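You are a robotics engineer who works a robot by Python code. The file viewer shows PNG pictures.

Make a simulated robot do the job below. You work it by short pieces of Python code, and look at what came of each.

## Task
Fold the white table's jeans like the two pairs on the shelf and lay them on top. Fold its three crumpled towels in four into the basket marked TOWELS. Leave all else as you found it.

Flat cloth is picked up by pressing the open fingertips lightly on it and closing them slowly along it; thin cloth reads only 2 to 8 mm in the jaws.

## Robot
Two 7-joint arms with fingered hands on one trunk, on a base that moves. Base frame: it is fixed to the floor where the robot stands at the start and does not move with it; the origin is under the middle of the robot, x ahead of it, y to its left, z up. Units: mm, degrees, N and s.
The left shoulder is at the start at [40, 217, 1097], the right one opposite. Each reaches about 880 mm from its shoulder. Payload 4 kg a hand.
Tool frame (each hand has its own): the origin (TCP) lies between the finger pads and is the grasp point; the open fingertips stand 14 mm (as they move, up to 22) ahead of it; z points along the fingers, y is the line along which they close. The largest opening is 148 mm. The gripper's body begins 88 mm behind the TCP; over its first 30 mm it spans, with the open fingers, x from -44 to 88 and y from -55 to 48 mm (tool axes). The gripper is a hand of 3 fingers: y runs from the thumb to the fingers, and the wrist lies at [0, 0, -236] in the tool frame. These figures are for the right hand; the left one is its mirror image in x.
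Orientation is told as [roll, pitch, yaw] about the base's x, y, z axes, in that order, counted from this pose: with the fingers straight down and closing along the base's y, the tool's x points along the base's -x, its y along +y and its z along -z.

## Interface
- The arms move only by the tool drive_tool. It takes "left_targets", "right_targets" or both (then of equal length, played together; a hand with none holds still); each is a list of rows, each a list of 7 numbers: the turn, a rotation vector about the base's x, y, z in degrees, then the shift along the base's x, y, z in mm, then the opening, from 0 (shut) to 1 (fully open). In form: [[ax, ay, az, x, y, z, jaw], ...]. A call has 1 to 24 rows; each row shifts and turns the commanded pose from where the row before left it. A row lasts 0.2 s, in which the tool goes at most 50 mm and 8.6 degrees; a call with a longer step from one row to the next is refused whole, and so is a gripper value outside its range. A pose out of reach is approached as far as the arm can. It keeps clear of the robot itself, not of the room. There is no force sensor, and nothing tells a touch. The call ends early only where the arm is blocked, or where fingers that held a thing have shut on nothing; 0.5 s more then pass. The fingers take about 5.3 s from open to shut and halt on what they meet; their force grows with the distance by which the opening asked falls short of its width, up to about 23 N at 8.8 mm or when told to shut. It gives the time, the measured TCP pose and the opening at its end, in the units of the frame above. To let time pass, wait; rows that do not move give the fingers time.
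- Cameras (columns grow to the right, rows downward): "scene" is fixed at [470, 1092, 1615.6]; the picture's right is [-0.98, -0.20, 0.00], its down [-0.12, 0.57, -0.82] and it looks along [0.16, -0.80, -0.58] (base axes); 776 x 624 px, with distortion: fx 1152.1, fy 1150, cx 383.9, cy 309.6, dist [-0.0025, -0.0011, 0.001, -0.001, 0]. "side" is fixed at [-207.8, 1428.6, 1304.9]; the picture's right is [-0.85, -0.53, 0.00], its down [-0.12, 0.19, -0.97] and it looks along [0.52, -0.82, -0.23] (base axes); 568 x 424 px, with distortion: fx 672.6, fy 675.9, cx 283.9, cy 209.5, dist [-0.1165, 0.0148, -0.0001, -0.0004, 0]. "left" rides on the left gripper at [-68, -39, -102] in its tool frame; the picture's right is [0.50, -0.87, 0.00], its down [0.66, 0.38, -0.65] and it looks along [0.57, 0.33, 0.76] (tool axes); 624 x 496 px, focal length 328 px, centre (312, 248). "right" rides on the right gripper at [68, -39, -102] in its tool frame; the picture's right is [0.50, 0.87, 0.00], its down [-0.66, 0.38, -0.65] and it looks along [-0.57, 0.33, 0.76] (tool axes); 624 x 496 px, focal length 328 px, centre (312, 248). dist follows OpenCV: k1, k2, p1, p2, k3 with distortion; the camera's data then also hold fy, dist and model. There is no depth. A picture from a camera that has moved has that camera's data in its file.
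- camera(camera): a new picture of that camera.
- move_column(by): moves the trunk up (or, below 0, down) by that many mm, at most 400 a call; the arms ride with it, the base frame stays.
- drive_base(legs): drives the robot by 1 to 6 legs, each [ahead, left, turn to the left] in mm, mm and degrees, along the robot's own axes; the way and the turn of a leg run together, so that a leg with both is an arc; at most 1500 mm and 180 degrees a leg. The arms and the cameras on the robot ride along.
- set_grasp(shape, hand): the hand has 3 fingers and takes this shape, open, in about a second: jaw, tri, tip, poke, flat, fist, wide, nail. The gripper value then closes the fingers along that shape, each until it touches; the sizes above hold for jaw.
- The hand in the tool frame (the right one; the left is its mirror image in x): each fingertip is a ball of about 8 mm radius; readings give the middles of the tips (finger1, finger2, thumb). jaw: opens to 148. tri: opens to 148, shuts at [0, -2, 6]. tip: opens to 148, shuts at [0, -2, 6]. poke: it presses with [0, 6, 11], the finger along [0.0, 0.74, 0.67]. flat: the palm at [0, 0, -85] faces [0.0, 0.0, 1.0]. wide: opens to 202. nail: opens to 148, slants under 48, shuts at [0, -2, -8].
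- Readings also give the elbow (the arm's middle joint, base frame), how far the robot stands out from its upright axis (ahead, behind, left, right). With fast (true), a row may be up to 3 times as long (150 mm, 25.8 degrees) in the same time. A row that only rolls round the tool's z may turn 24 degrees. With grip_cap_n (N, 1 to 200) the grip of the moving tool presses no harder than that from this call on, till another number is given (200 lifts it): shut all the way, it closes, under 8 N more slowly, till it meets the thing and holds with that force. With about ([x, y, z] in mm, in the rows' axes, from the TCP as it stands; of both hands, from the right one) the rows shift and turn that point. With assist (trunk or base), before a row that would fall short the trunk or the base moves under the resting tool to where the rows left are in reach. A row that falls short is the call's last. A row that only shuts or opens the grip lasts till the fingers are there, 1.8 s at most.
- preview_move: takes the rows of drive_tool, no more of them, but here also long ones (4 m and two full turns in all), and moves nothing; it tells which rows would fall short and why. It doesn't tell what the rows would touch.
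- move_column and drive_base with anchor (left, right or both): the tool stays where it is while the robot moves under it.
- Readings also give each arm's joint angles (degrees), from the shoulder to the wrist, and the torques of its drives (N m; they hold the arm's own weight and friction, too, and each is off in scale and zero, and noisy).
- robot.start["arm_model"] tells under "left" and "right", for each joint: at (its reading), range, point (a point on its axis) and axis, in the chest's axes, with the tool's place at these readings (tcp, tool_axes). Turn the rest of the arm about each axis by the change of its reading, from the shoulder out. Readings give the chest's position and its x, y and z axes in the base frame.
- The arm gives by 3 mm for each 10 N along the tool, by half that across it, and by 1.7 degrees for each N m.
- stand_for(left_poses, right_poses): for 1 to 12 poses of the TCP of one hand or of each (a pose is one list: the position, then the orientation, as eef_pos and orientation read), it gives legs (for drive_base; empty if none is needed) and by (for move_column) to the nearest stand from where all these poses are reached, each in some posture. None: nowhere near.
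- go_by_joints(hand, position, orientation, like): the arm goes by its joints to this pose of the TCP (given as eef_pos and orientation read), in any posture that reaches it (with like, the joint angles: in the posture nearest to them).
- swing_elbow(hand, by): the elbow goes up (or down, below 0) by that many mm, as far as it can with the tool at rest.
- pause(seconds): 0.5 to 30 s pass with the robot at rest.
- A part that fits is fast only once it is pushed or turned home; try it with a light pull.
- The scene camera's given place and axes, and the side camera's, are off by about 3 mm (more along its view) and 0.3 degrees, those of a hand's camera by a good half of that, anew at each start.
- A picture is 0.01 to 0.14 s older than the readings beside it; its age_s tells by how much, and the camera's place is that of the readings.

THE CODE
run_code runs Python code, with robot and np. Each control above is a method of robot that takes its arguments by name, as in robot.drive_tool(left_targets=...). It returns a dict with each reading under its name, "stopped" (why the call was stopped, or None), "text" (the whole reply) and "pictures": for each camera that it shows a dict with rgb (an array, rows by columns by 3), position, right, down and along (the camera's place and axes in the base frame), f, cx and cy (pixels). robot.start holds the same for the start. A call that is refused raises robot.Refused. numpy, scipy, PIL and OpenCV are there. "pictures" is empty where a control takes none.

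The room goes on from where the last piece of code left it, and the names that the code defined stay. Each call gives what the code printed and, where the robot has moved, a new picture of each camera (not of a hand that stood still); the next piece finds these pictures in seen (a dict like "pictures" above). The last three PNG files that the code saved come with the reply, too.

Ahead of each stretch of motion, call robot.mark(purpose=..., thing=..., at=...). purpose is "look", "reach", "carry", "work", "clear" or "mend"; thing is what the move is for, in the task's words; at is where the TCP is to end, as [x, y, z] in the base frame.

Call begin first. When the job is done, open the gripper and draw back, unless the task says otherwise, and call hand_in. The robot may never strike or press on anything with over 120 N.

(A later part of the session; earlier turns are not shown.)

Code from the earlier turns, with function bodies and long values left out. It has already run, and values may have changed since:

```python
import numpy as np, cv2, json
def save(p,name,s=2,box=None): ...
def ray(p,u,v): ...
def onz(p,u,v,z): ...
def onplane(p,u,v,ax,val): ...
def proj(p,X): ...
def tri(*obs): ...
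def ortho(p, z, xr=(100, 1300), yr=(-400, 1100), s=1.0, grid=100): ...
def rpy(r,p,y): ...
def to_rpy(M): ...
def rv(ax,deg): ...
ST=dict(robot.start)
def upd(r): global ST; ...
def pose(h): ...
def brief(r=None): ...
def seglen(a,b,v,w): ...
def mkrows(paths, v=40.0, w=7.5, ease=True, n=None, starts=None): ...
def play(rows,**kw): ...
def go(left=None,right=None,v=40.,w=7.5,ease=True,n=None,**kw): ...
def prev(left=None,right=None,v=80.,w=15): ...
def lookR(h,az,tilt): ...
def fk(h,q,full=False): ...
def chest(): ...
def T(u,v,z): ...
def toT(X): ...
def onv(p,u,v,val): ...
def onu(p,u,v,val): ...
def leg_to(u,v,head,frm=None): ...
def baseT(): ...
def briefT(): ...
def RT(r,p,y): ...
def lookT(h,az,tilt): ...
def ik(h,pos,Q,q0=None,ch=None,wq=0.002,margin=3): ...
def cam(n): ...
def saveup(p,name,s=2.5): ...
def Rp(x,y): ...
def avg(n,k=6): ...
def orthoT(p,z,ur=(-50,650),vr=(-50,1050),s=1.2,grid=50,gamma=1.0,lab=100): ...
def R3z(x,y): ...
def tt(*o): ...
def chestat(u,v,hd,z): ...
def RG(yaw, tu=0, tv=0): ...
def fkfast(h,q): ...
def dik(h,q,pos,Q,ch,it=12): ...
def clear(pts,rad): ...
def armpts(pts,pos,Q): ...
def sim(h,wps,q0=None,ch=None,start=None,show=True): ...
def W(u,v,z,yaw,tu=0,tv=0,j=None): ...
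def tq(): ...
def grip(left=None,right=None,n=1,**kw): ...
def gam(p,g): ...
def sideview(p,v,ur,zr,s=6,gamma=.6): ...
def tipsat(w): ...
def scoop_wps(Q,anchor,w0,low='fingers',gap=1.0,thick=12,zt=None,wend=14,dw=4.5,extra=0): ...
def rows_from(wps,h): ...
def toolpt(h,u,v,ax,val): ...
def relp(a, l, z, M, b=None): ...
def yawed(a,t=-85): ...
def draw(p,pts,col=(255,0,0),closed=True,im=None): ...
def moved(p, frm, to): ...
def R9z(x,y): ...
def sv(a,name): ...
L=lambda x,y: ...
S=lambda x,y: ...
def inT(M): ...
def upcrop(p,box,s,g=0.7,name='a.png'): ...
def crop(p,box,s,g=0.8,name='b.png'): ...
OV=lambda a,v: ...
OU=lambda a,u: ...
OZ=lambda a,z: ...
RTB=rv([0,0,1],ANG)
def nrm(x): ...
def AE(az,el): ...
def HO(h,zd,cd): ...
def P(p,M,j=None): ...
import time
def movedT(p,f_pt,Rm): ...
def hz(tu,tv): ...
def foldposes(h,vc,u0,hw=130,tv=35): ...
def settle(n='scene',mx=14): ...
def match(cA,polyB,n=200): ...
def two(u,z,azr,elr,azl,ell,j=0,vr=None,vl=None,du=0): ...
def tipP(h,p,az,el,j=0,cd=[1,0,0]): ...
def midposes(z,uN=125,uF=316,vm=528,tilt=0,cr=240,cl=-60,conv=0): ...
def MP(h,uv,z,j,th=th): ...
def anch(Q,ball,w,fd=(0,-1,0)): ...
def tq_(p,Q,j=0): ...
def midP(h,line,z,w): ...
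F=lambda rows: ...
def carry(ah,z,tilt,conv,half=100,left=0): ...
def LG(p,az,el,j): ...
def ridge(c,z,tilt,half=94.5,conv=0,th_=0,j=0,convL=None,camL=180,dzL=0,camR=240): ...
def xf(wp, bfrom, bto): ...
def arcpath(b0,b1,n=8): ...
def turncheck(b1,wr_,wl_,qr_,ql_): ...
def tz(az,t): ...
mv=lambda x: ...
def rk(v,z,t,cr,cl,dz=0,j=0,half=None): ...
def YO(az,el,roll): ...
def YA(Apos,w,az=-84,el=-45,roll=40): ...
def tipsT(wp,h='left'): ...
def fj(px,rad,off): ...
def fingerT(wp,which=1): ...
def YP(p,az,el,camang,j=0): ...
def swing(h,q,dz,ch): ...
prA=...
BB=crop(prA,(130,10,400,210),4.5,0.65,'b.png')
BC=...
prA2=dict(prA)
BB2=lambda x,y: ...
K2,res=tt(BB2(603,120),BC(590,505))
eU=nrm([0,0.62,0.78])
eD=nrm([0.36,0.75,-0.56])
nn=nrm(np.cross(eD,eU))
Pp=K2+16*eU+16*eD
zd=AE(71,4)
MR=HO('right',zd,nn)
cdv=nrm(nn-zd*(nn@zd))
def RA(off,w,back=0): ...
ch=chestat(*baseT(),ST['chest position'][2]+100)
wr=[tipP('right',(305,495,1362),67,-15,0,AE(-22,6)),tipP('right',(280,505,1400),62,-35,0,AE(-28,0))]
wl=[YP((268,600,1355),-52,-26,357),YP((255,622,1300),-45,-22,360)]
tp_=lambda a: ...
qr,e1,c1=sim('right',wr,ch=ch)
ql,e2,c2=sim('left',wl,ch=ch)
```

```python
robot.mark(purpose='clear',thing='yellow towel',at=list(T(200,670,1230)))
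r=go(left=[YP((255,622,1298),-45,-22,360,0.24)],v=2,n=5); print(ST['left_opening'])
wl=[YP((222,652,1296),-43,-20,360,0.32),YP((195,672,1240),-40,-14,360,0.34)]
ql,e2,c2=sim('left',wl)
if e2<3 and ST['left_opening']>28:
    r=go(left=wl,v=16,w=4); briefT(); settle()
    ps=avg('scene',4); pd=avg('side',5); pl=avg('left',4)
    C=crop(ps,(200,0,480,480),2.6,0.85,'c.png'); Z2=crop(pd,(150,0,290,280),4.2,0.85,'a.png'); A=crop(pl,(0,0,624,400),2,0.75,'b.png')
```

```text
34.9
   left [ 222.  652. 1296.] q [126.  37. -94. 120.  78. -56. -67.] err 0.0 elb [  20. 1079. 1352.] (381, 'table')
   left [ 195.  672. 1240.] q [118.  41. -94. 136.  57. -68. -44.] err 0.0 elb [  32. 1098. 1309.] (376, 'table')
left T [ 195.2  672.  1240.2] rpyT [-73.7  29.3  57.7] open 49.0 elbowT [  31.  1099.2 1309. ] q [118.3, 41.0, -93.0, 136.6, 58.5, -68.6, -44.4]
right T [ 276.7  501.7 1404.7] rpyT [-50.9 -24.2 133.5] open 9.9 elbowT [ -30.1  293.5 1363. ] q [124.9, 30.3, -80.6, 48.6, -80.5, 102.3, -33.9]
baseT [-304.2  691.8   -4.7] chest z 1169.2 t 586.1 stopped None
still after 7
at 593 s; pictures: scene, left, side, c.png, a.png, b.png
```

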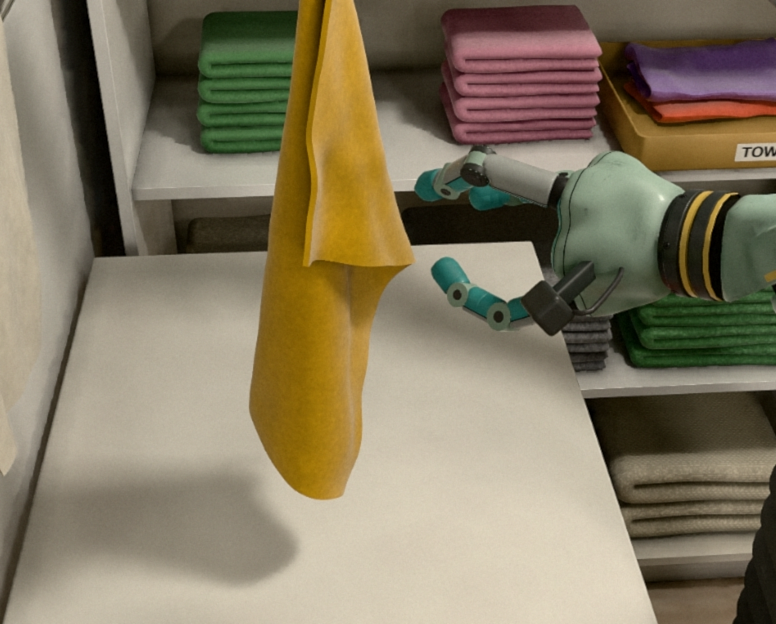

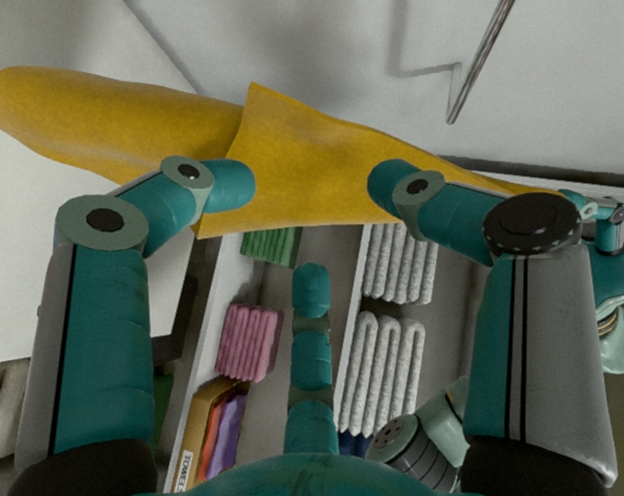

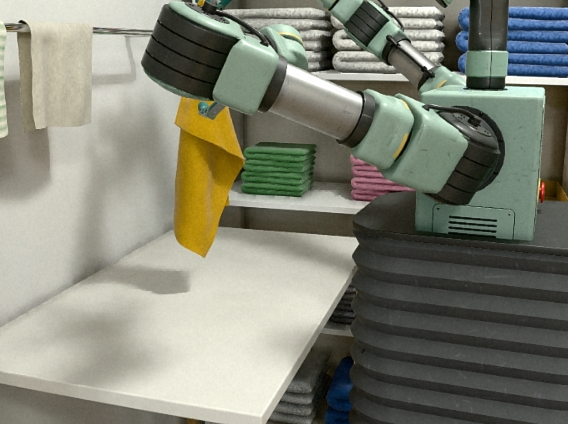

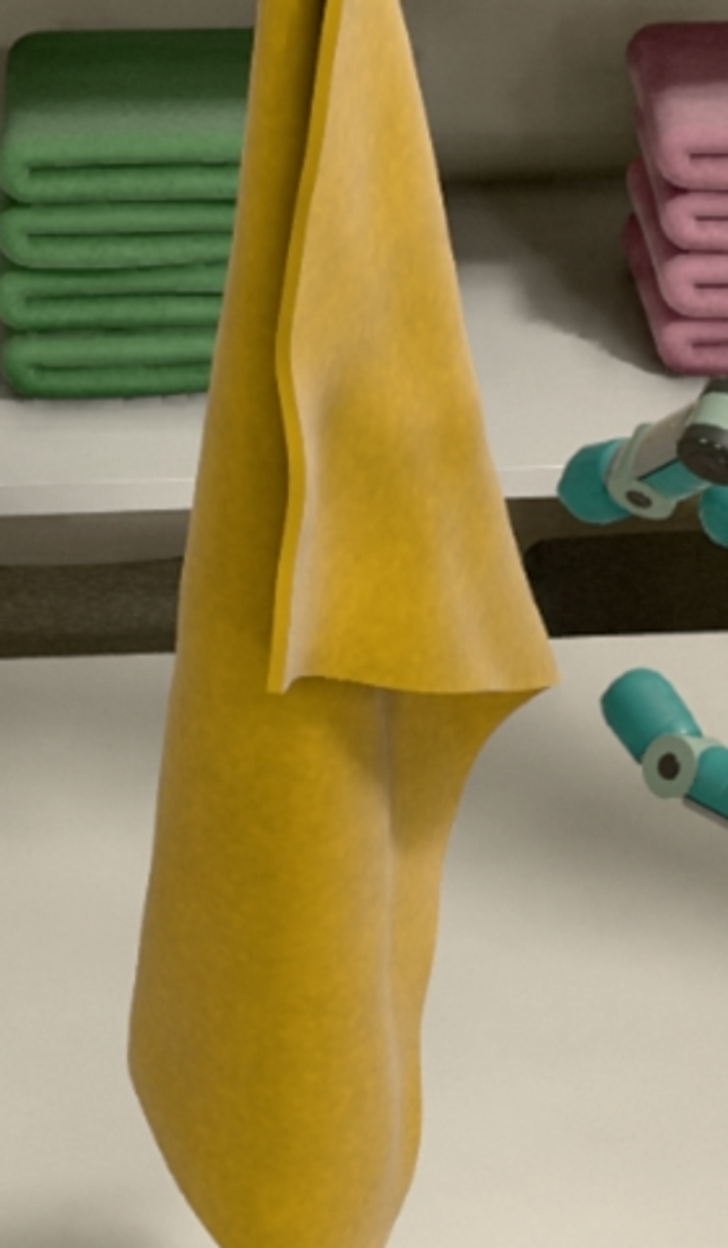

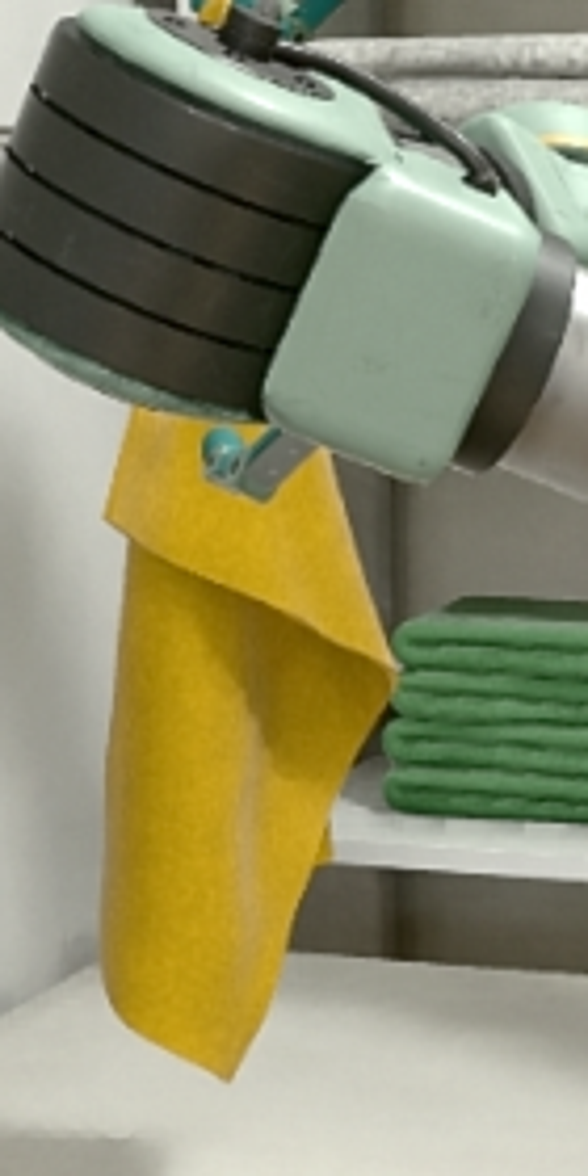

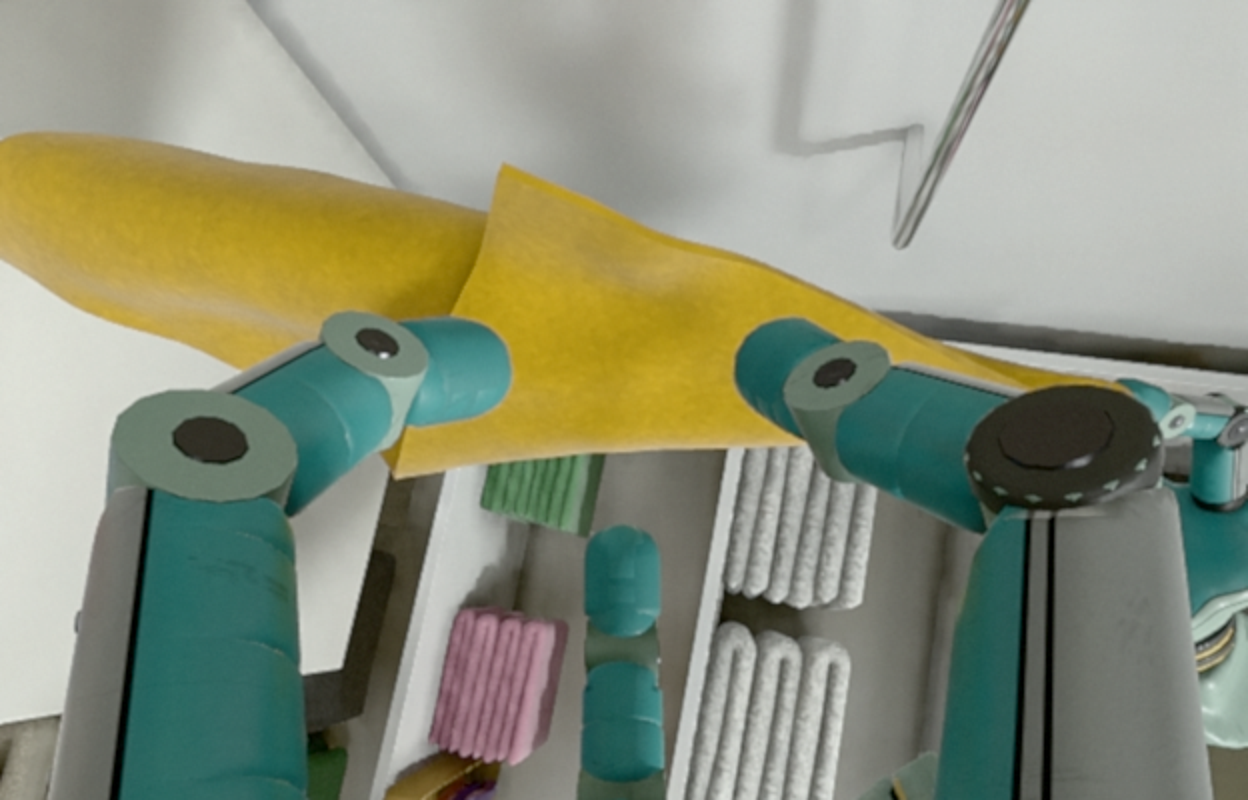

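```python
K,res=tt(C(277,690),Z2(107,518),A(504,165)); Rp0=toT(np.array(ST['right_eef_pos'])); tipR=toT(np.array(ST['right_eef_pos'])+6*pose('right')[1][:,2]); print(K,res,np.linalg.norm(K-tipR))
Bf=A
print('long',[match(C(*c),[(504,165),(490,210),(475,262),(452,315)])[0].round(0).tolist() for c in [(300,680),(330,678),(380,687)]], tt(C(556,682),A(397,477)))
Bf=Z2
print('long',[match(C(*c),[(107,518),(160,555),(230,590),(310,630),(390,672)])[0].round(0).tolist() for c in [(300,680),(330,678),(380,687),(450,692)]])
Bf=A
print('short',[match(C(*c),[(504,165),(570,195),(660,235),(760,265),(880,320),(1030,380)])[0].round(0).tolist() for c in [(280,630),(285,560),(297,470),(283,370),(300,200)]])
```

```text
[ 294.9  614.6 1171.5] [1.9, 1.1, 1.1] 254.5702093908493
long [[288.0, 510.0, 1109.0], [279.0, 533.0, 1123.0], [265.0, 566.0, 1140.0]] (array([ 205.1,  475.6, 1081.6]), [0.8, 0.8])
long [[288.0, 571.0, 1148.0], [279.0, 558.0, 1140.0], [264.0, 549.0, 1131.0], [243.0, 529.0, 1115.0]]
short [[292.0, 609.0, 1189.0], [290.0, 601.0, 1206.0], [286.0, 595.0, 1230.0], [289.0, 582.0, 1253.0], [283.0, 566.0, 1294.0]]
at 593 s; pictures: none, as the robot has not moved
```

```python
eS=nrm([-0.14,-0.33,0.93]); eL=nrm([-0.14,-0.87,-0.47])
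tipc=K+17*eS+17*eL; print(tipc)
zd=AE(-93,-5); ML=HO('left',zd,AE(-3,0)); G=tipc-6*zd
wl=[P((250,690,1205),HO('left',AE(-68,-9),AE(22,0)),0.32),P(G-70*zd,ML,0.3)]
ql,e2,c2=sim('left',wl); sim('left',wl+[P(G,ML)])
if e2<3 and c2[0]>25:
    robot.mark(purpose='reach',thing='second corner of the yellow towel',at=list(T(*G)))
    r=go(left=wl,v=20,w=7); briefT()
    pl1=avg('left',4); A1=crop(pl1,(150,40,480,300),3.6,0.75,'a.png'); print(proj(pl1,T(*K)))
```

```text
[ 290.1  594.1 1179.4]
   left [ 250.  690. 1205.] q [ 122.   47. -121.  112.   53.    9. -101.] err 0.1 elb [  10. 1133. 1299.] (349, 'wall')
   left [ 294.  670. 1186.] q [ 115.   29. -133.   73.   19.   68. -100.] err 0.0 elb [  74. 1036. 1289.] (234, 'wall')
   left [ 250.  690. 1205.] q [ 122.   47. -121.  112.   53.    9. -101.] err 0.1 elb [  10. 1133. 1299.] (349, 'wall')
   left [ 294.  670. 1186.] q [ 115.   29. -133.   73.   19.   68. -100.] err 0.0 elb [  74. 1036. 1289.] (234, 'wall')
   left [ 290.  600. 1180.] q [ 113.   22. -130.   73.   26.   61.  -99.] err 0.0 elb [  90.  993. 1287.] (235, 'wall')
left T [ 293.7  669.5 1185.4] rpyT [-84.1  29.8   0.2] open 43.8 elbowT [  71.4 1053.9 1275. ] q [111.9, 32.4, -124.8, 75.7, 12.8, 62.8, -93.5]
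right T [ 276.1  501.7 1405. ] rpyT [-50.9 -24.2 133.5] open 9.9 elbowT [ -31.6  291.9 1363. ] q [124.8, 30.6, -80.5, 49.3, -80.5, 101.9, -33.5]
baseT [-304.2  691.8   -4.7] chest z 1170.2 t 594.9 stopped None
[[294.8 158.1]]
at 597 s; pictures: scene, left, side, a.png
```

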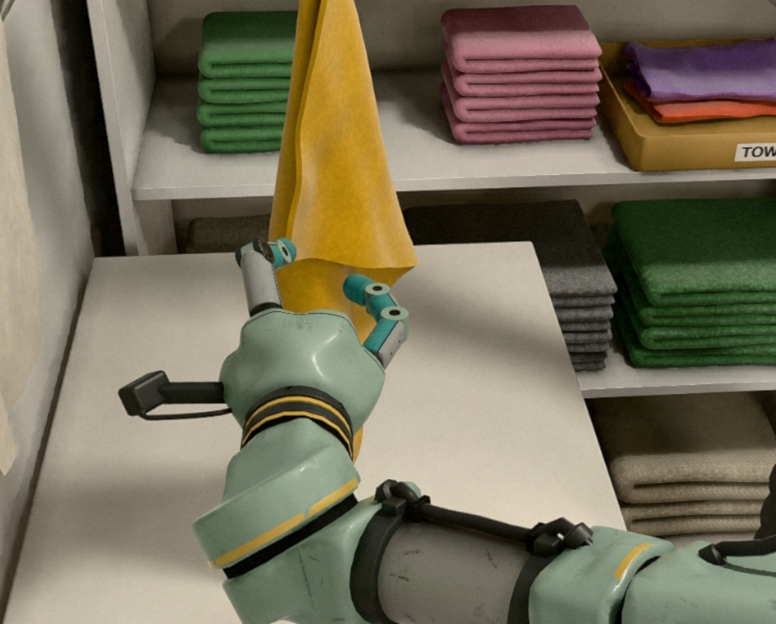

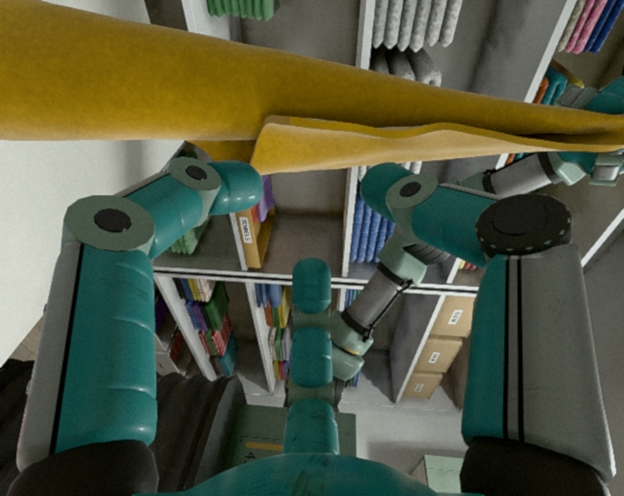

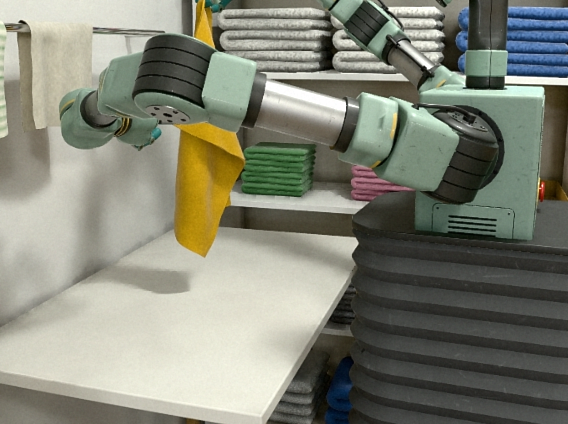

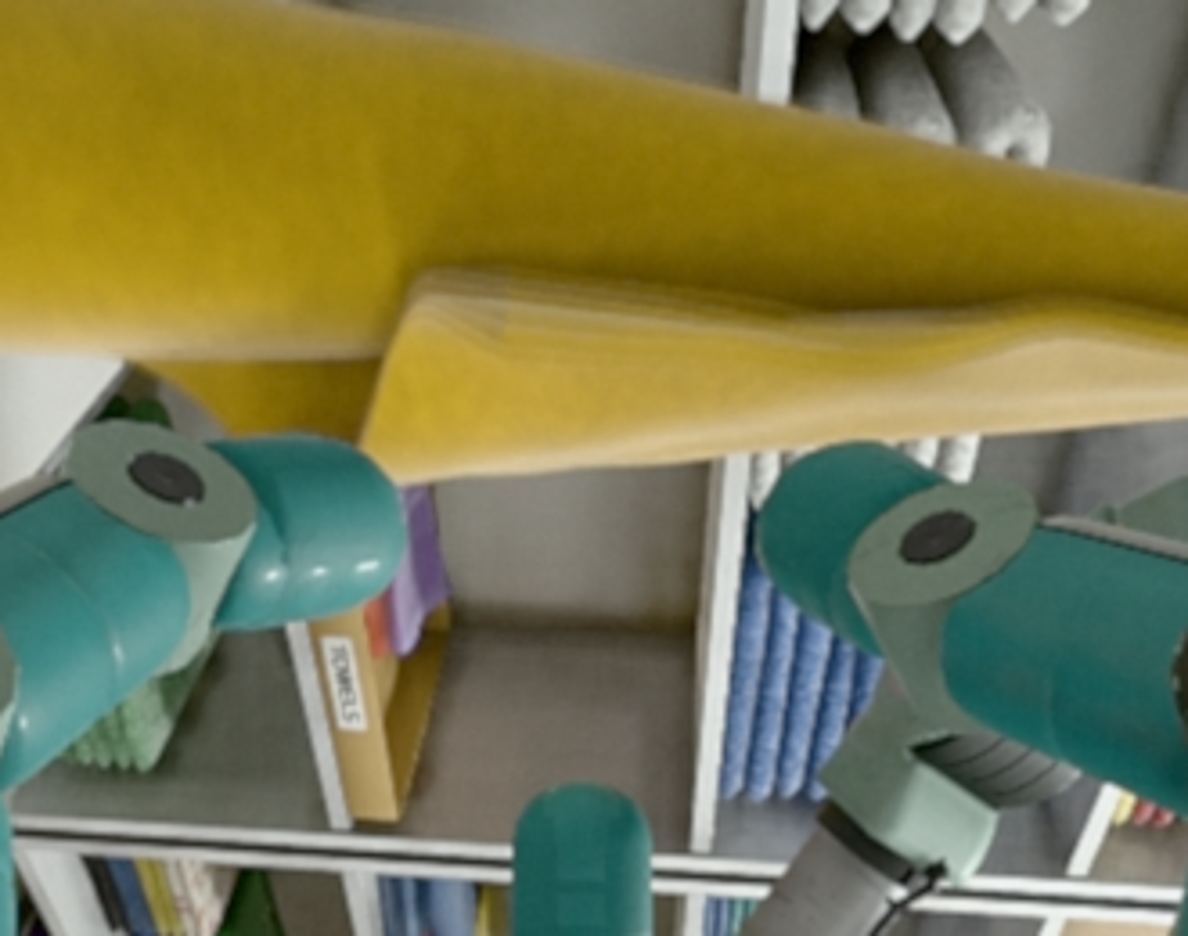

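```python
settle('left',20)
pl1=avg('left',4); A1=crop(pl1,(150,40,480,300),3.6,0.75,'a.png'); ps=avg('scene',3); C=crop(ps,(230,100,450,340),4.5,0.85,'c.png'); pd=avg('side',4); Z2=crop(pd,(150,90,260,200),9,0.85,'b.png')
print((proj(pl1,T(*K))[0]-[150,40])*3.6,(proj(ps,T(*K))[0]-[230,100])*4.5)
```

```text
still after 1
[521.1 425. ] [337.4 753.3]
at 598 s; pictures: a.png, c.png, b.png
```

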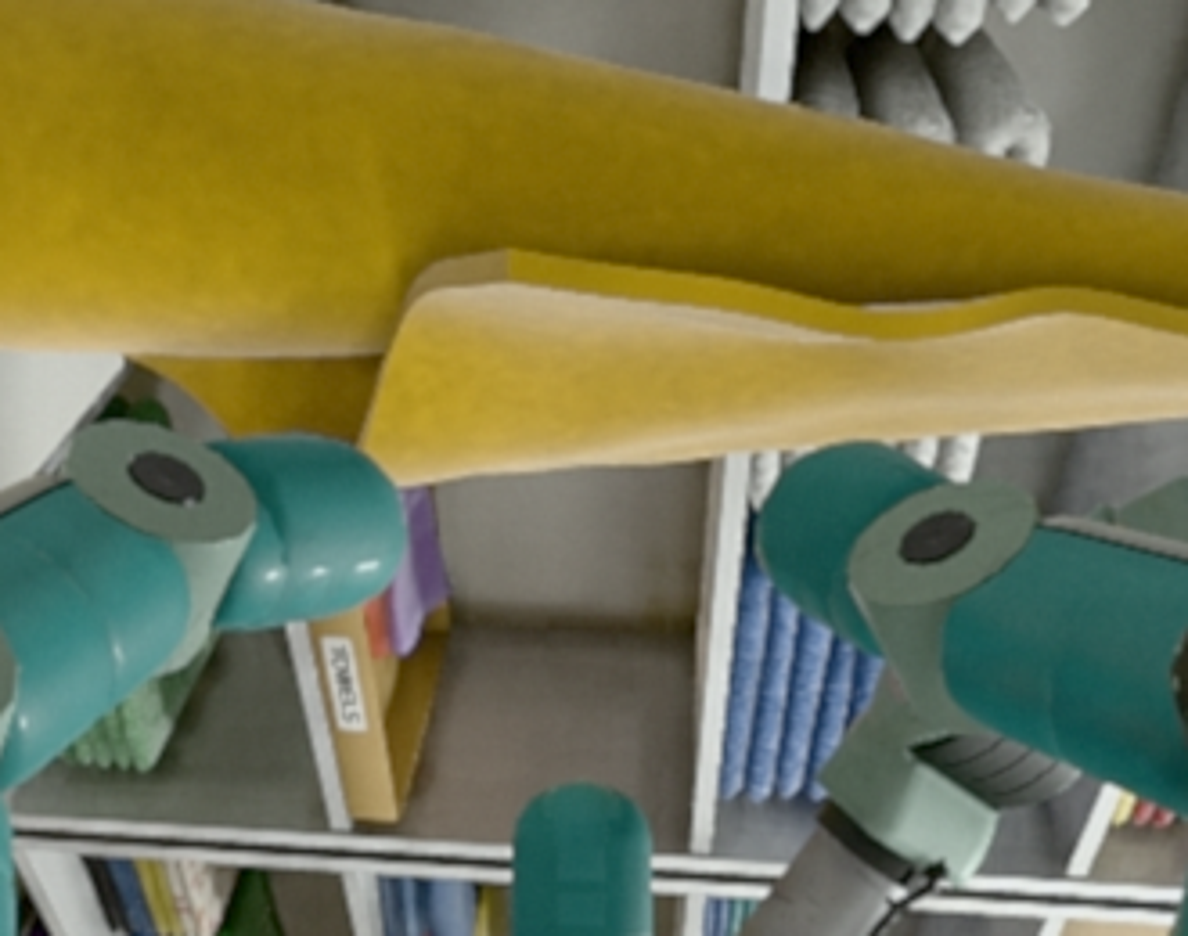

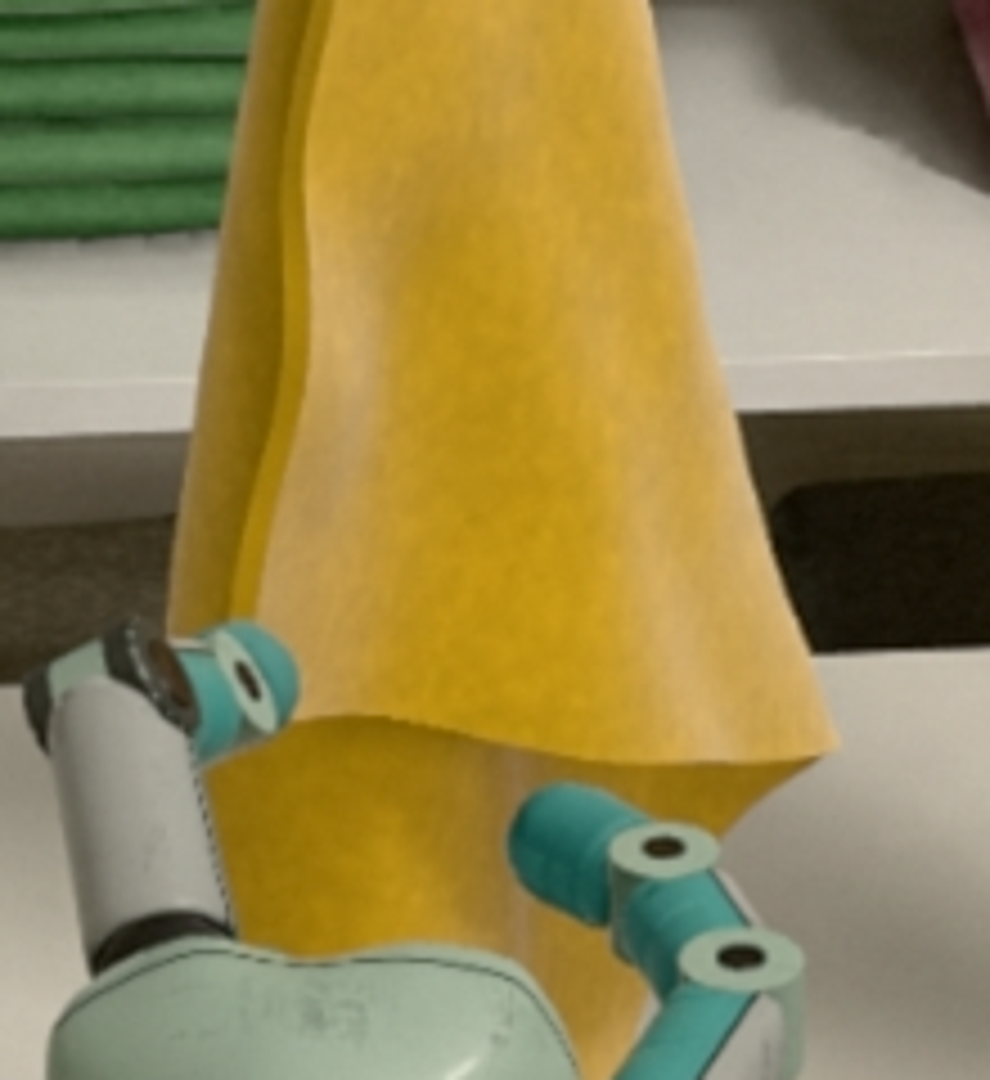

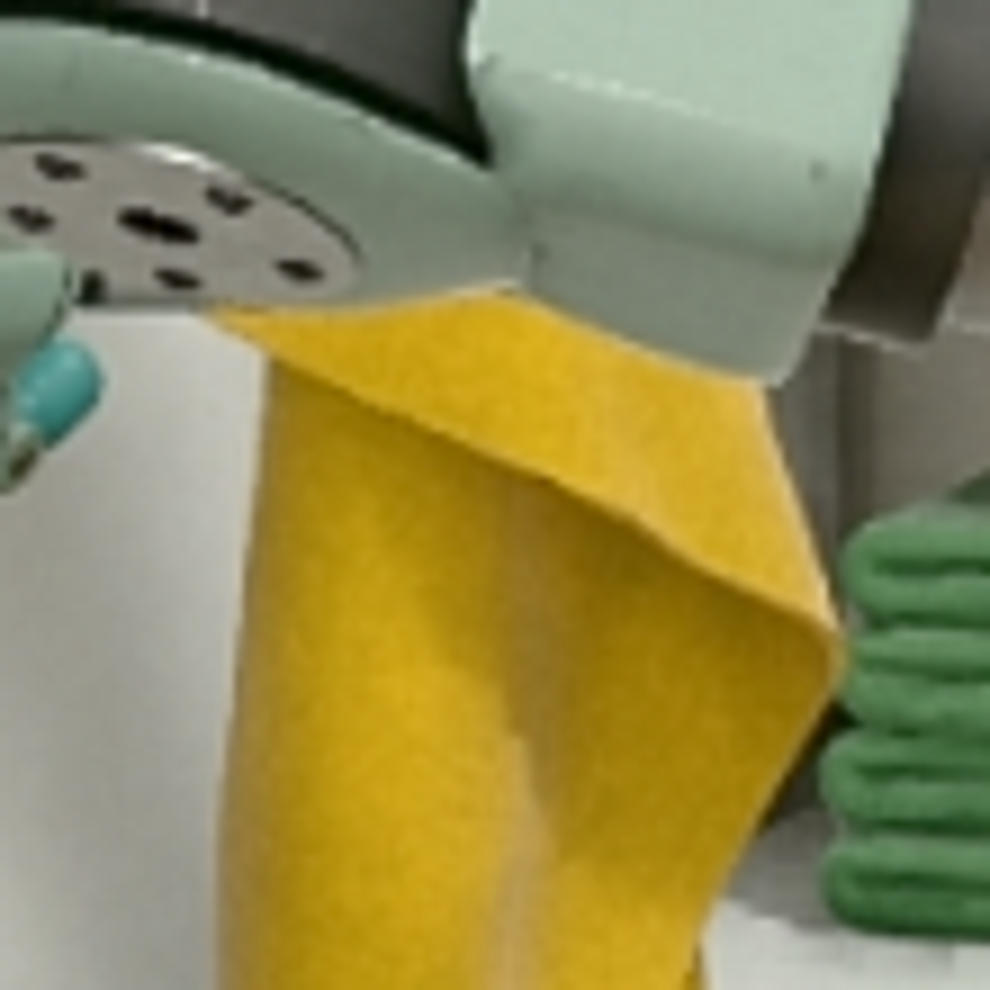

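```python
K2,res=tt(A1(508,266),Z2(203,315)); print(K2,res,np.linalg.norm(K2-tipR),(proj(ps,T(*K2))[0]-[230,100])*4.5)
Bf=C
print('short',[match(A1(*a),[(243,620),(258,520),(285,420),(298,330),(295,200)])[0].round(0).tolist() for a in [(700,285),(800,310),(900,322)]])
Bf=Z2
print('long',[match(A1(*a),[(203,315),(270,355),(400,420),(550,482),(700,565)])[0].round(0).tolist() for a in [(470,270),(430,280),(405,315),(385,370)]])
time.sleep(2.5)
pl2=avg('left',3); A2=crop(pl2,(150,40,480,300),3.6,0.75,'a.png')
```

```text
[ 310.6  596.3 1166.4] [1.3, 1.3] 253.57398314079012 [238.8 721.2]
short [[307.0, 592.0, 1196.0], [303.0, 591.0, 1211.0], [299.0, 585.0, 1227.0]]
long [[307.0, 590.0, 1161.0], [299.0, 573.0, 1151.0], [289.0, 564.0, 1144.0], [277.0, 562.0, 1138.0]]
at 598 s; pictures: a.png
```

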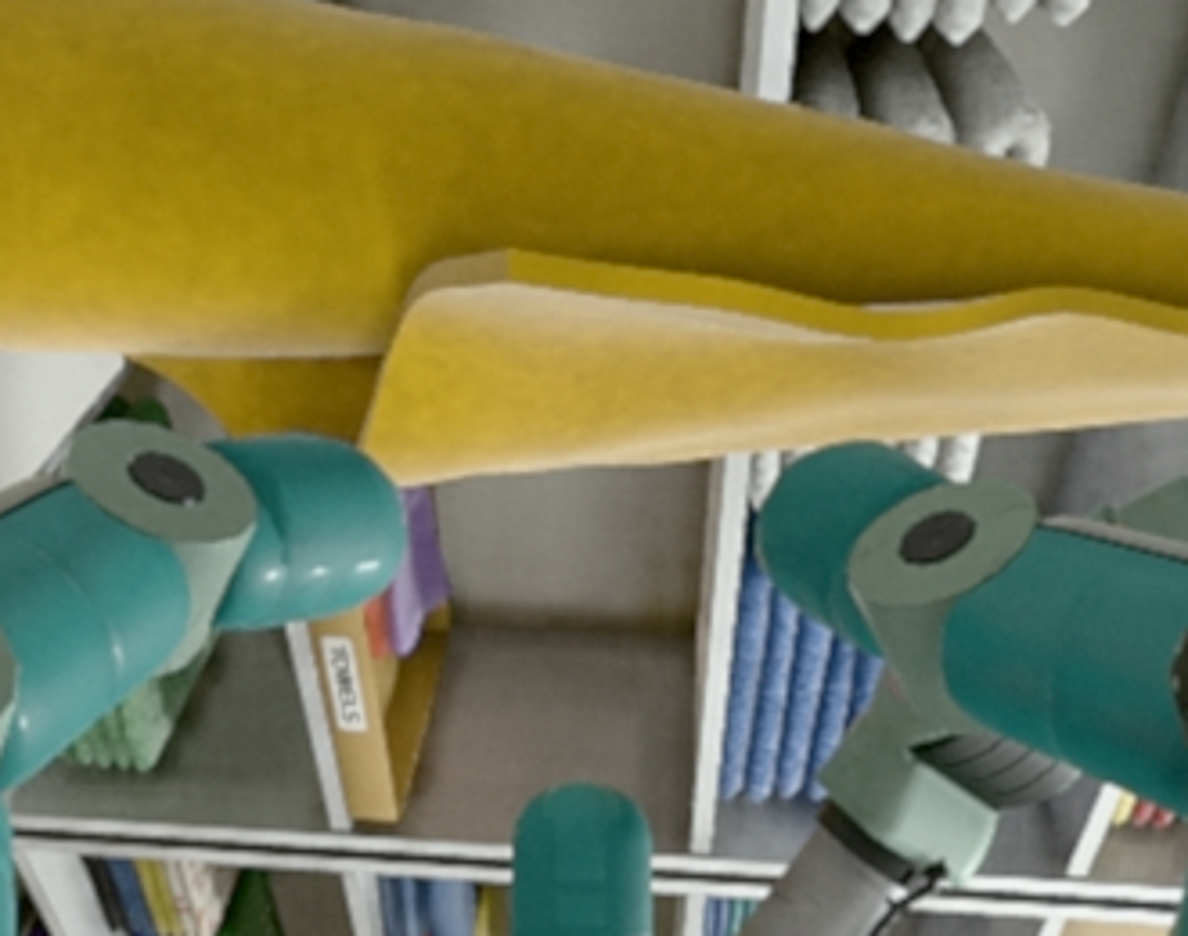

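```python
eS=nrm([-0.13,-0.14,0.98]); eL=nrm([-0.41,-0.82,-0.36])
tipc=K2+17*eS+17*eL; zd=AE(-104,-5); ML=HO('left',zd,AE(-14,0)); cdv=AE(-14,0); G=tipc-6*zd; print(tipc)
wl=[P(G+7*cdv-42*AE(-108,-5),ML,0.27),P(G+6*cdv,ML,0.24)]
ql,e2,c2=sim('left',wl)
if e2<3:
    r=go(left=wl,v=13,w=5)
    pl2=cam('left'); A2=crop(pl2,(140,60,500,340),3,0.8,'a.png')
    wps=[P(G+6*(1-s)*cdv,ML,(31-25*s)/148) for s in np.linspace(0.1,1,6)]
    upd(robot.drive_tool(left_targets=F(rows_from(wps,'left'))))
    grip(left=0.0,n=2); briefT(); print(ST['left_fingertips'],ST['right_fingertips'])
    print(np.linalg.norm(np.array(ST['left_eef_pos'])+6*pose('left')[1][:,2]-np.array(ST['right_eef_pos'])-6*pose('right')[1][:,2]))
    pl3=avg('left',2); A3=crop(pl3,(140,60,500,340),3,0.8,'b.png')
```

```text
[ 301.3  579.8 1176.9]
   left [ 322.  624. 1181.] q [ 102.   14. -124.   38.   -1.   96.  -97.] err 0.0 elb [ 115.  937. 1229.] (161, 'wall')
   left [ 309.  584. 1177.] q [ 103.   13. -123.   45.    3.   87.  -95.] err 0.0 elb [ 114.  929. 1235.] (168, 'wall')
left T [ 302.4  586.8 1178.4] rpyT [-84.4  29.9 -11.3] open 11.5 elbowT [ 110.1  945.7 1246. ] q [104.4, 15.1, -122.3, 50.9, 4.6, 83.0, -95.2]
right T [ 276.5  501.1 1404.8] rpyT [-50.9 -24.2 133.5] open 9.9 elbowT [ -30.9  290.6 1363. ] q [124.8, 30.7, -80.5, 49.6, -80.4, 101.8, -33.3]
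baseT [-304.2  691.8   -4.7] chest z 1170.9 t 603.8 stopped None
[[-7.3, 2.3, 3.3], [8.8, 4.2, 4.6], [-0.2, -8.3, 3.6]] [[7.3, 2.9, 4.9], [-7.8, 5.2, 3.6], [-0.4, -9.4, 3.8]]
236.92480117812693
at 605 s; pictures: scene, left, side, a.png, b.png
```

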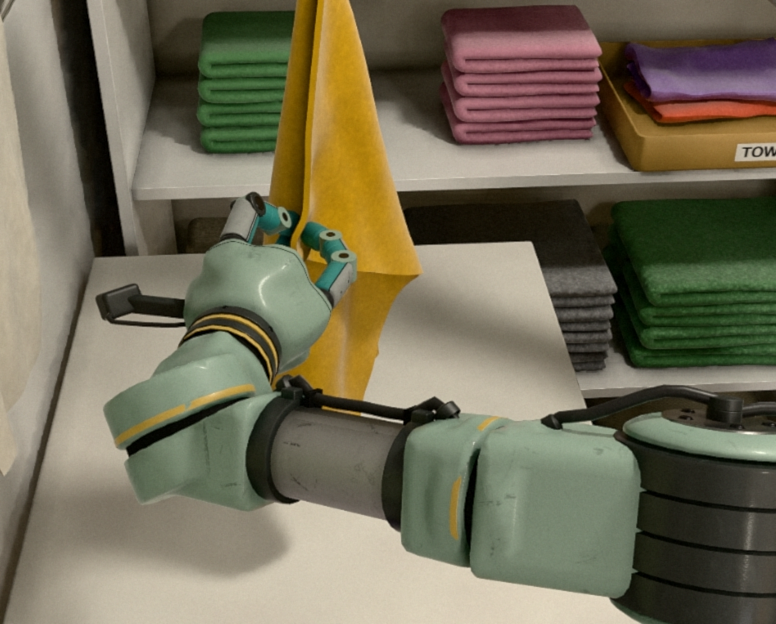

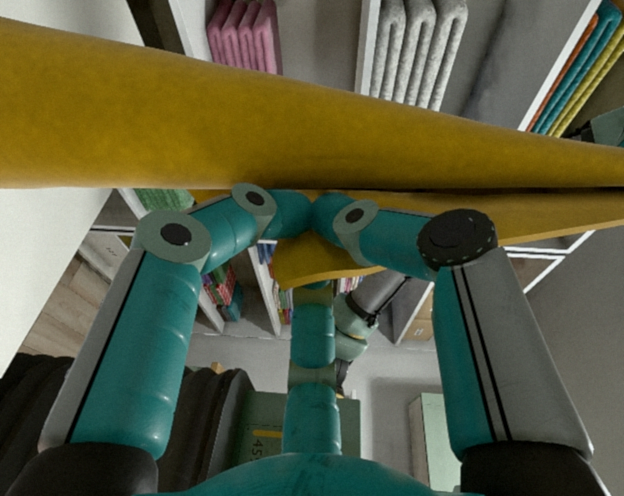

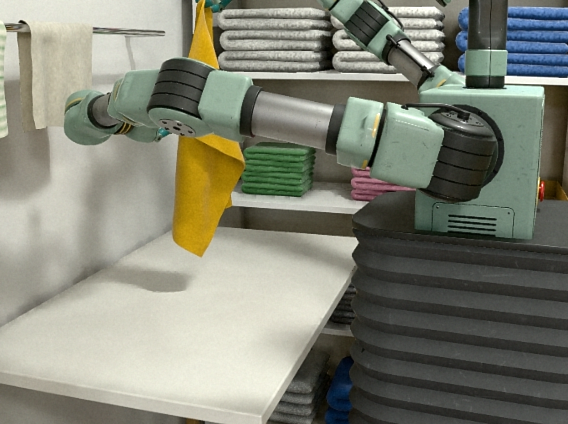

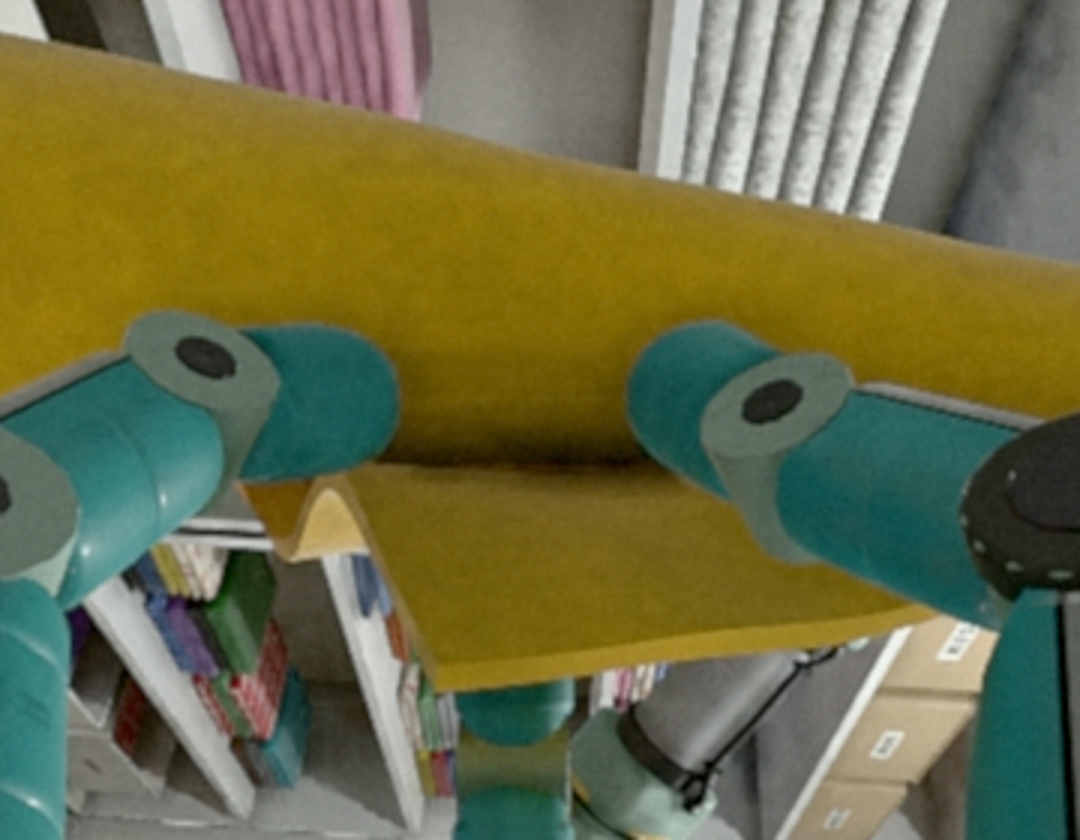

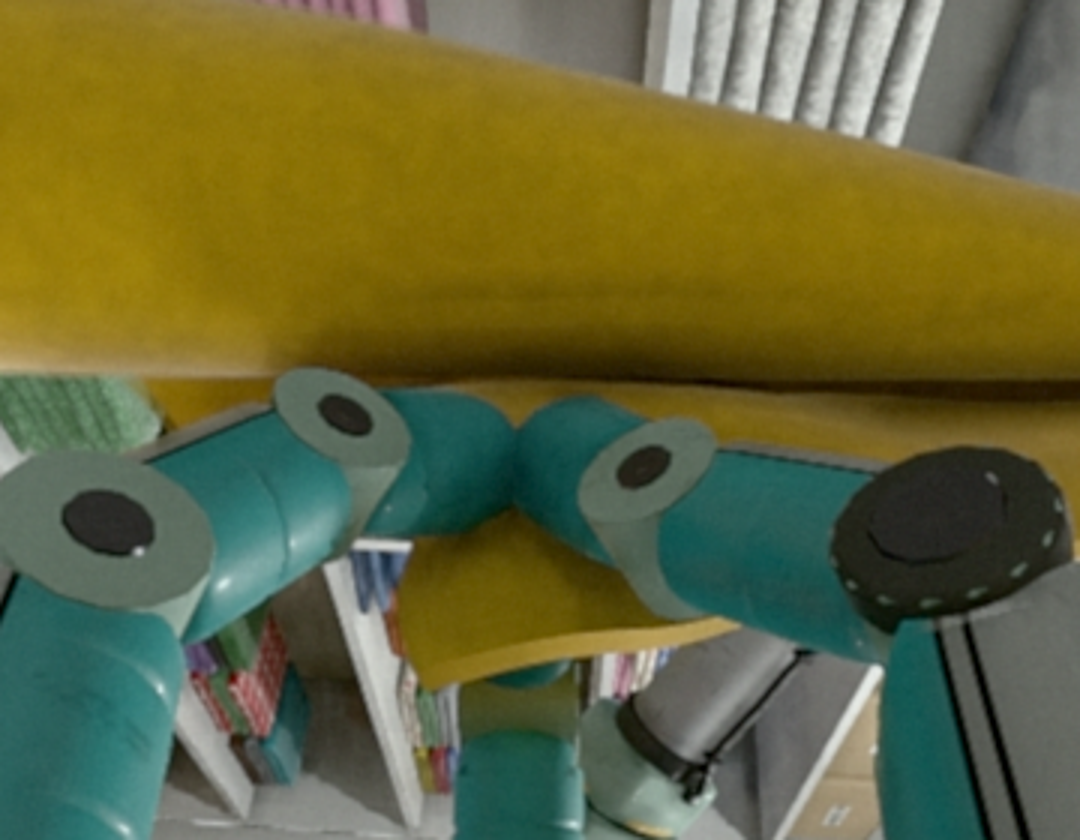

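```python
bP=(-309.6,680.2,5.9); bN=[float(x) for x in baseT()]
PF=lambda wp:xf(wp,bP,bN)
FP=lambda X:(np.array([bP[0],bP[1],0])+rv([0,0,1],bP[2]-bN[2])@(np.array(X,float)-[bN[0],bN[1],0]))
print(FP(tp_(pose('right'))),FP(tp_(pose('left'))))
wr=[PF(tipP('right',(275,560,1392),68,-37,0,AE(-18,0))),PF(tipP('right',(215,480,1378),64,-39,0,AE(-10,0))),PF(tipP('right',(160,424,1365),60,-40))]
wl=[PF(tipP('left',(272,700,1215),-78,-26,0,AE(-2,0))),PF(tipP('left',(215,695,1290),-58,-43,0,AE(0,0))),PF(tipP('left',(160,667,1352),-42,-52))]
print([round(np.linalg.norm(tp_(a)-tp_(b_))) for a,b_ in zip(wr,wl)])
qr,e1,c1=sim('right',wr); ql,e2,c2=sim('left',wl)
```

```text
[ 297.7  604.2 1401.3] [ 305.6  682.6 1177.9]
[226, 232, 243]
   right [ 246.  462. 1396.] q [126.  39. -81.  61. -82. 100. -29.] err 0.0 elb [ -57.  247. 1353.] (222, 'up1')
   right [ 172.  395. 1382.] q [130.  53. -82.  76. -84. 104. -31.] err 0.0 elb [-123.  184. 1331.] (159, 'up1')
   right [ 107.  350. 1369.] q [135.  64. -82.  86. -87. 109. -38.] err 0.0 elb [-178.  148. 1307.] (123, 'up1')
   left [ 271.  610. 1218.] q [ 129.   21. -135.   79.    8.   52.  -76.] err 0.0 elb [  48.  987. 1376.] (206, 'wall')
   left [ 213.  614. 1294.] q [ 156.   11. -146.   90.    1.   45.  -54.] err 0.0 elb [ -72.  940. 1493.] (303, 'wall')
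   left [ 153.  595. 1357.] q [ 169.    1. -145.   84.  -13.   59.  -44.] err 0.2 elb [-152.  886. 1526.] (381, 'table')
at 605 s; pictures: none, as the robot has not moved
```

```python
path=[(125,1252),(135,1231),(213,1205),(288,1152),(378,1053),(393,1010),(340,998),(256,950),(170,830)]
for dz in (0,-90):
    q0=swing('left',ST['left_joint angles'],dz,chest()) if dz else None
    ql,e2,c2=sim('left',wl,q0=q0)
    ch=chestat(*bN,ST['chest position'][2]-100); st=(wl[-1][0]-[0,0,100],wl[-1][1])
    sim('left',[PF(tipP('left',(u,668,z-12),-40,-55)) for u,z in path],q0=ql,ch=ch,start=st); print()
```

```text
left [ 271.  610. 1218.] q [ 129.   21. -135.   79.    8.   52.  -76.] err 0.0 elb [  48.  987. 1376.] (206, 'wall')
   left [ 213.  614. 1294.] q [ 156.   11. -146.   90.    1.   45.  -54.] err 0.0 elb [ -72.  940. 1493.] (303, 'wall')
   left [ 153.  595. 1357.] q [ 169.    1. -145.   84.  -13.   59.  -44.] err 0.2 elb [-152.  886. 1526.] (381, 'table')
   left [ 119.  603. 1245.] q [ 169.    5. -137.   89.  -25.   60.  -34.] err 0.0 elb [-160.  909. 1427.] (306, 'table')
   left [ 128.  601. 1224.] q [ 167.    5. -138.   92.  -25.   55.  -33.] err 0.0 elb [-151.  907. 1424.] (306, 'table')
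   left [ 205.  586. 1198.] q [ 156.    2. -139.   80.  -26.   56.  -37.] err 0.0 elb [ -86.  881. 1398.] (306, 'table')
   left [ 279.  573. 1145.] q [ 144.   -2. -141.   69.  -28.   54.  -41.] err 0.0 elb [ -22.  855. 1354.] (306, 'table')
   left [ 367.  556. 1046.] q [ 125.   -7. -143.   50.  -30.   54.  -47.] err 0.0 elb [  52.  818. 1260.] (231, 'wall')
   left [ 382.  553. 1003.] q [ 120.   -7. -144.   48.  -30.   51.  -47.] err 0.0 elb [  66.  813. 1231.] (217, 'wall')
   left [330. 563. 991.] q [ 128.   -4. -145.   71.  -28.   35.  -36.] err 0.0 elb [  44.  837. 1279.] (243, 'wall')
   left [247. 578. 943.] q [ 134.   -2. -146.   98.  -46.   13.   -4.] err 0.2 elb [  22.  851. 1311.] (197, 'table')
   left [163. 594. 823.] q [ 116.    7. -134.  118. -146.   38.   72.] err 0.1 elb [  87.  897. 1213.] (77, 'table')

   left [ 271.  610. 1218.] q [102.  29. -83.  79. -60.  60. -34.] err 0.1 elb [  92. 1027. 1246.] (206, 'wall')
   left [ 213.  614. 1294.] q [128.  27. -95.  90. -74.  64.  -9.] err 0.1 elb [  34. 1018. 1381.] (303, 'wall')
   left [ 153.  595. 1357.] q [144.  17. -98.  84. -76.  80. -11.] err 0.0 elb [ -25.  962. 1459.] (381, 'table')
   left [ 119.  603. 1245.] q [146.  17. -98.  89. -76.  81.  -9.] err 0.0 elb [ -43.  966. 1367.] (306, 'table')
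   left [ 128.  601. 1224.] q [144.  18. -99.  92. -77.  78.  -7.] err 0.0 elb [ -33.  968. 1359.] (306, 'table')
   left [ 205.  586. 1198.] q [ 137.   13. -102.   80.  -79.   77.  -15.] err 0.0 elb [   5.  939. 1332.] (306, 'table')
   left [ 279.  573. 1145.] q [ 128.    9. -105.   69.  -80.   73.  -22.] err 0.0 elb [  44.  908. 1290.] (304, 'table')
   left [ 367.  556. 1046.] q [ 113.    2. -107.   50.  -81.   68.  -33.] err 0.0 elb [  85.  858. 1209.] (231, 'wall')
   left [ 382.  553. 1003.] q [ 109.    1. -107.   48.  -82.   65.  -33.] err 0.0 elb [  95.  851. 1181.] (217, 'wall')
   left [330. 563. 991.] q [ 113.    8. -110.   71.  -87.   57.  -14.] err 0.0 elb [  90.  900. 1205.] (243, 'wall')
   left [247. 578. 943.] q [ 116.   14. -116.   98. -102.   47.   16.] err 0.0 elb [  81.  936. 1222.] (197, 'table')
   left [163. 594. 823.] q [ 106.   14. -122.  118. -142.   51.   52.] err 0.0 elb [ 103.  937. 1161.] (77, 'table')
at 605 s; pictures: none, as the robot has not moved
```

```python
robot.mark(purpose='work',thing='yellow towel',at=list(wl[-1][0]))
upd(robot.swing_elbow(hand='left',by=-65))
qr,e1,c1=sim('right',wr,show=False); ql,e2,c2=sim('left',wl)
if max(e1,e2)<3 and min(c1[0],c2[0])>25:
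    r=go(left=wl,right=wr,v=20,w=6); briefT(); print(ST['left_fingertips'],ST['right_fingertips']); settle()
    ps=avg('scene',3); pl=avg('left',3); pr=avg('right',3); pd=avg('side',4)
    B=crop(pd,(190,0,370,280),4.2,0.9,'b.png'); A=crop(pr,(100,60,620,300),2.4,0.6,'a.png')
```

```text
left [ 271.  610. 1218.] q [ 113.   29. -102.   79.  -37.   52.  -45.] err 0.1 elb [  77. 1026. 1296.] (206, 'wall')
   left [ 213.  614. 1294.] q [ 142.   23. -117.   90.  -47.   50.  -20.] err 0.1 elb [ -10. 1003. 1435.] (303, 'wall')
   left [ 153.  595. 1357.] q [ 156.   13. -119.   84.  -51.   66.  -19.] err 0.0 elb [ -82.  944. 1498.] (381, 'table')
left T [ 151.9  594.6 1356.4] rpyT [-37.3  -7.1  28.5] open 10.9 elbowT [ -79.8  949.3 1494. ] q [155.4, 13.3, -116.5, 84.6, -54.3, 67.6, -17.5]
right T [ 107.4  349.7 1368.4] rpyT [-49.5  -7.4 133.1] open 9.6 elbowT [-179.6  150.1 1306. ] q [134.2, 63.6, -80.6, 86.6, -87.5, 109.7, -38.1]
baseT [-304.1  691.8   -4.7] chest z 1170.3 t 610.7 stopped None
[[-7.3, 2.3, 3.3], [8.8, 4.2, 4.6], [-0.1, -7.3, 3.2]] [[7.3, 2.9, 4.9], [-8.3, 3.9, 4.2], [-0.4, -9.4, 3.8]]
still after 4
at 614 s; pictures: scene, right, left, side, b.png, a.png
```

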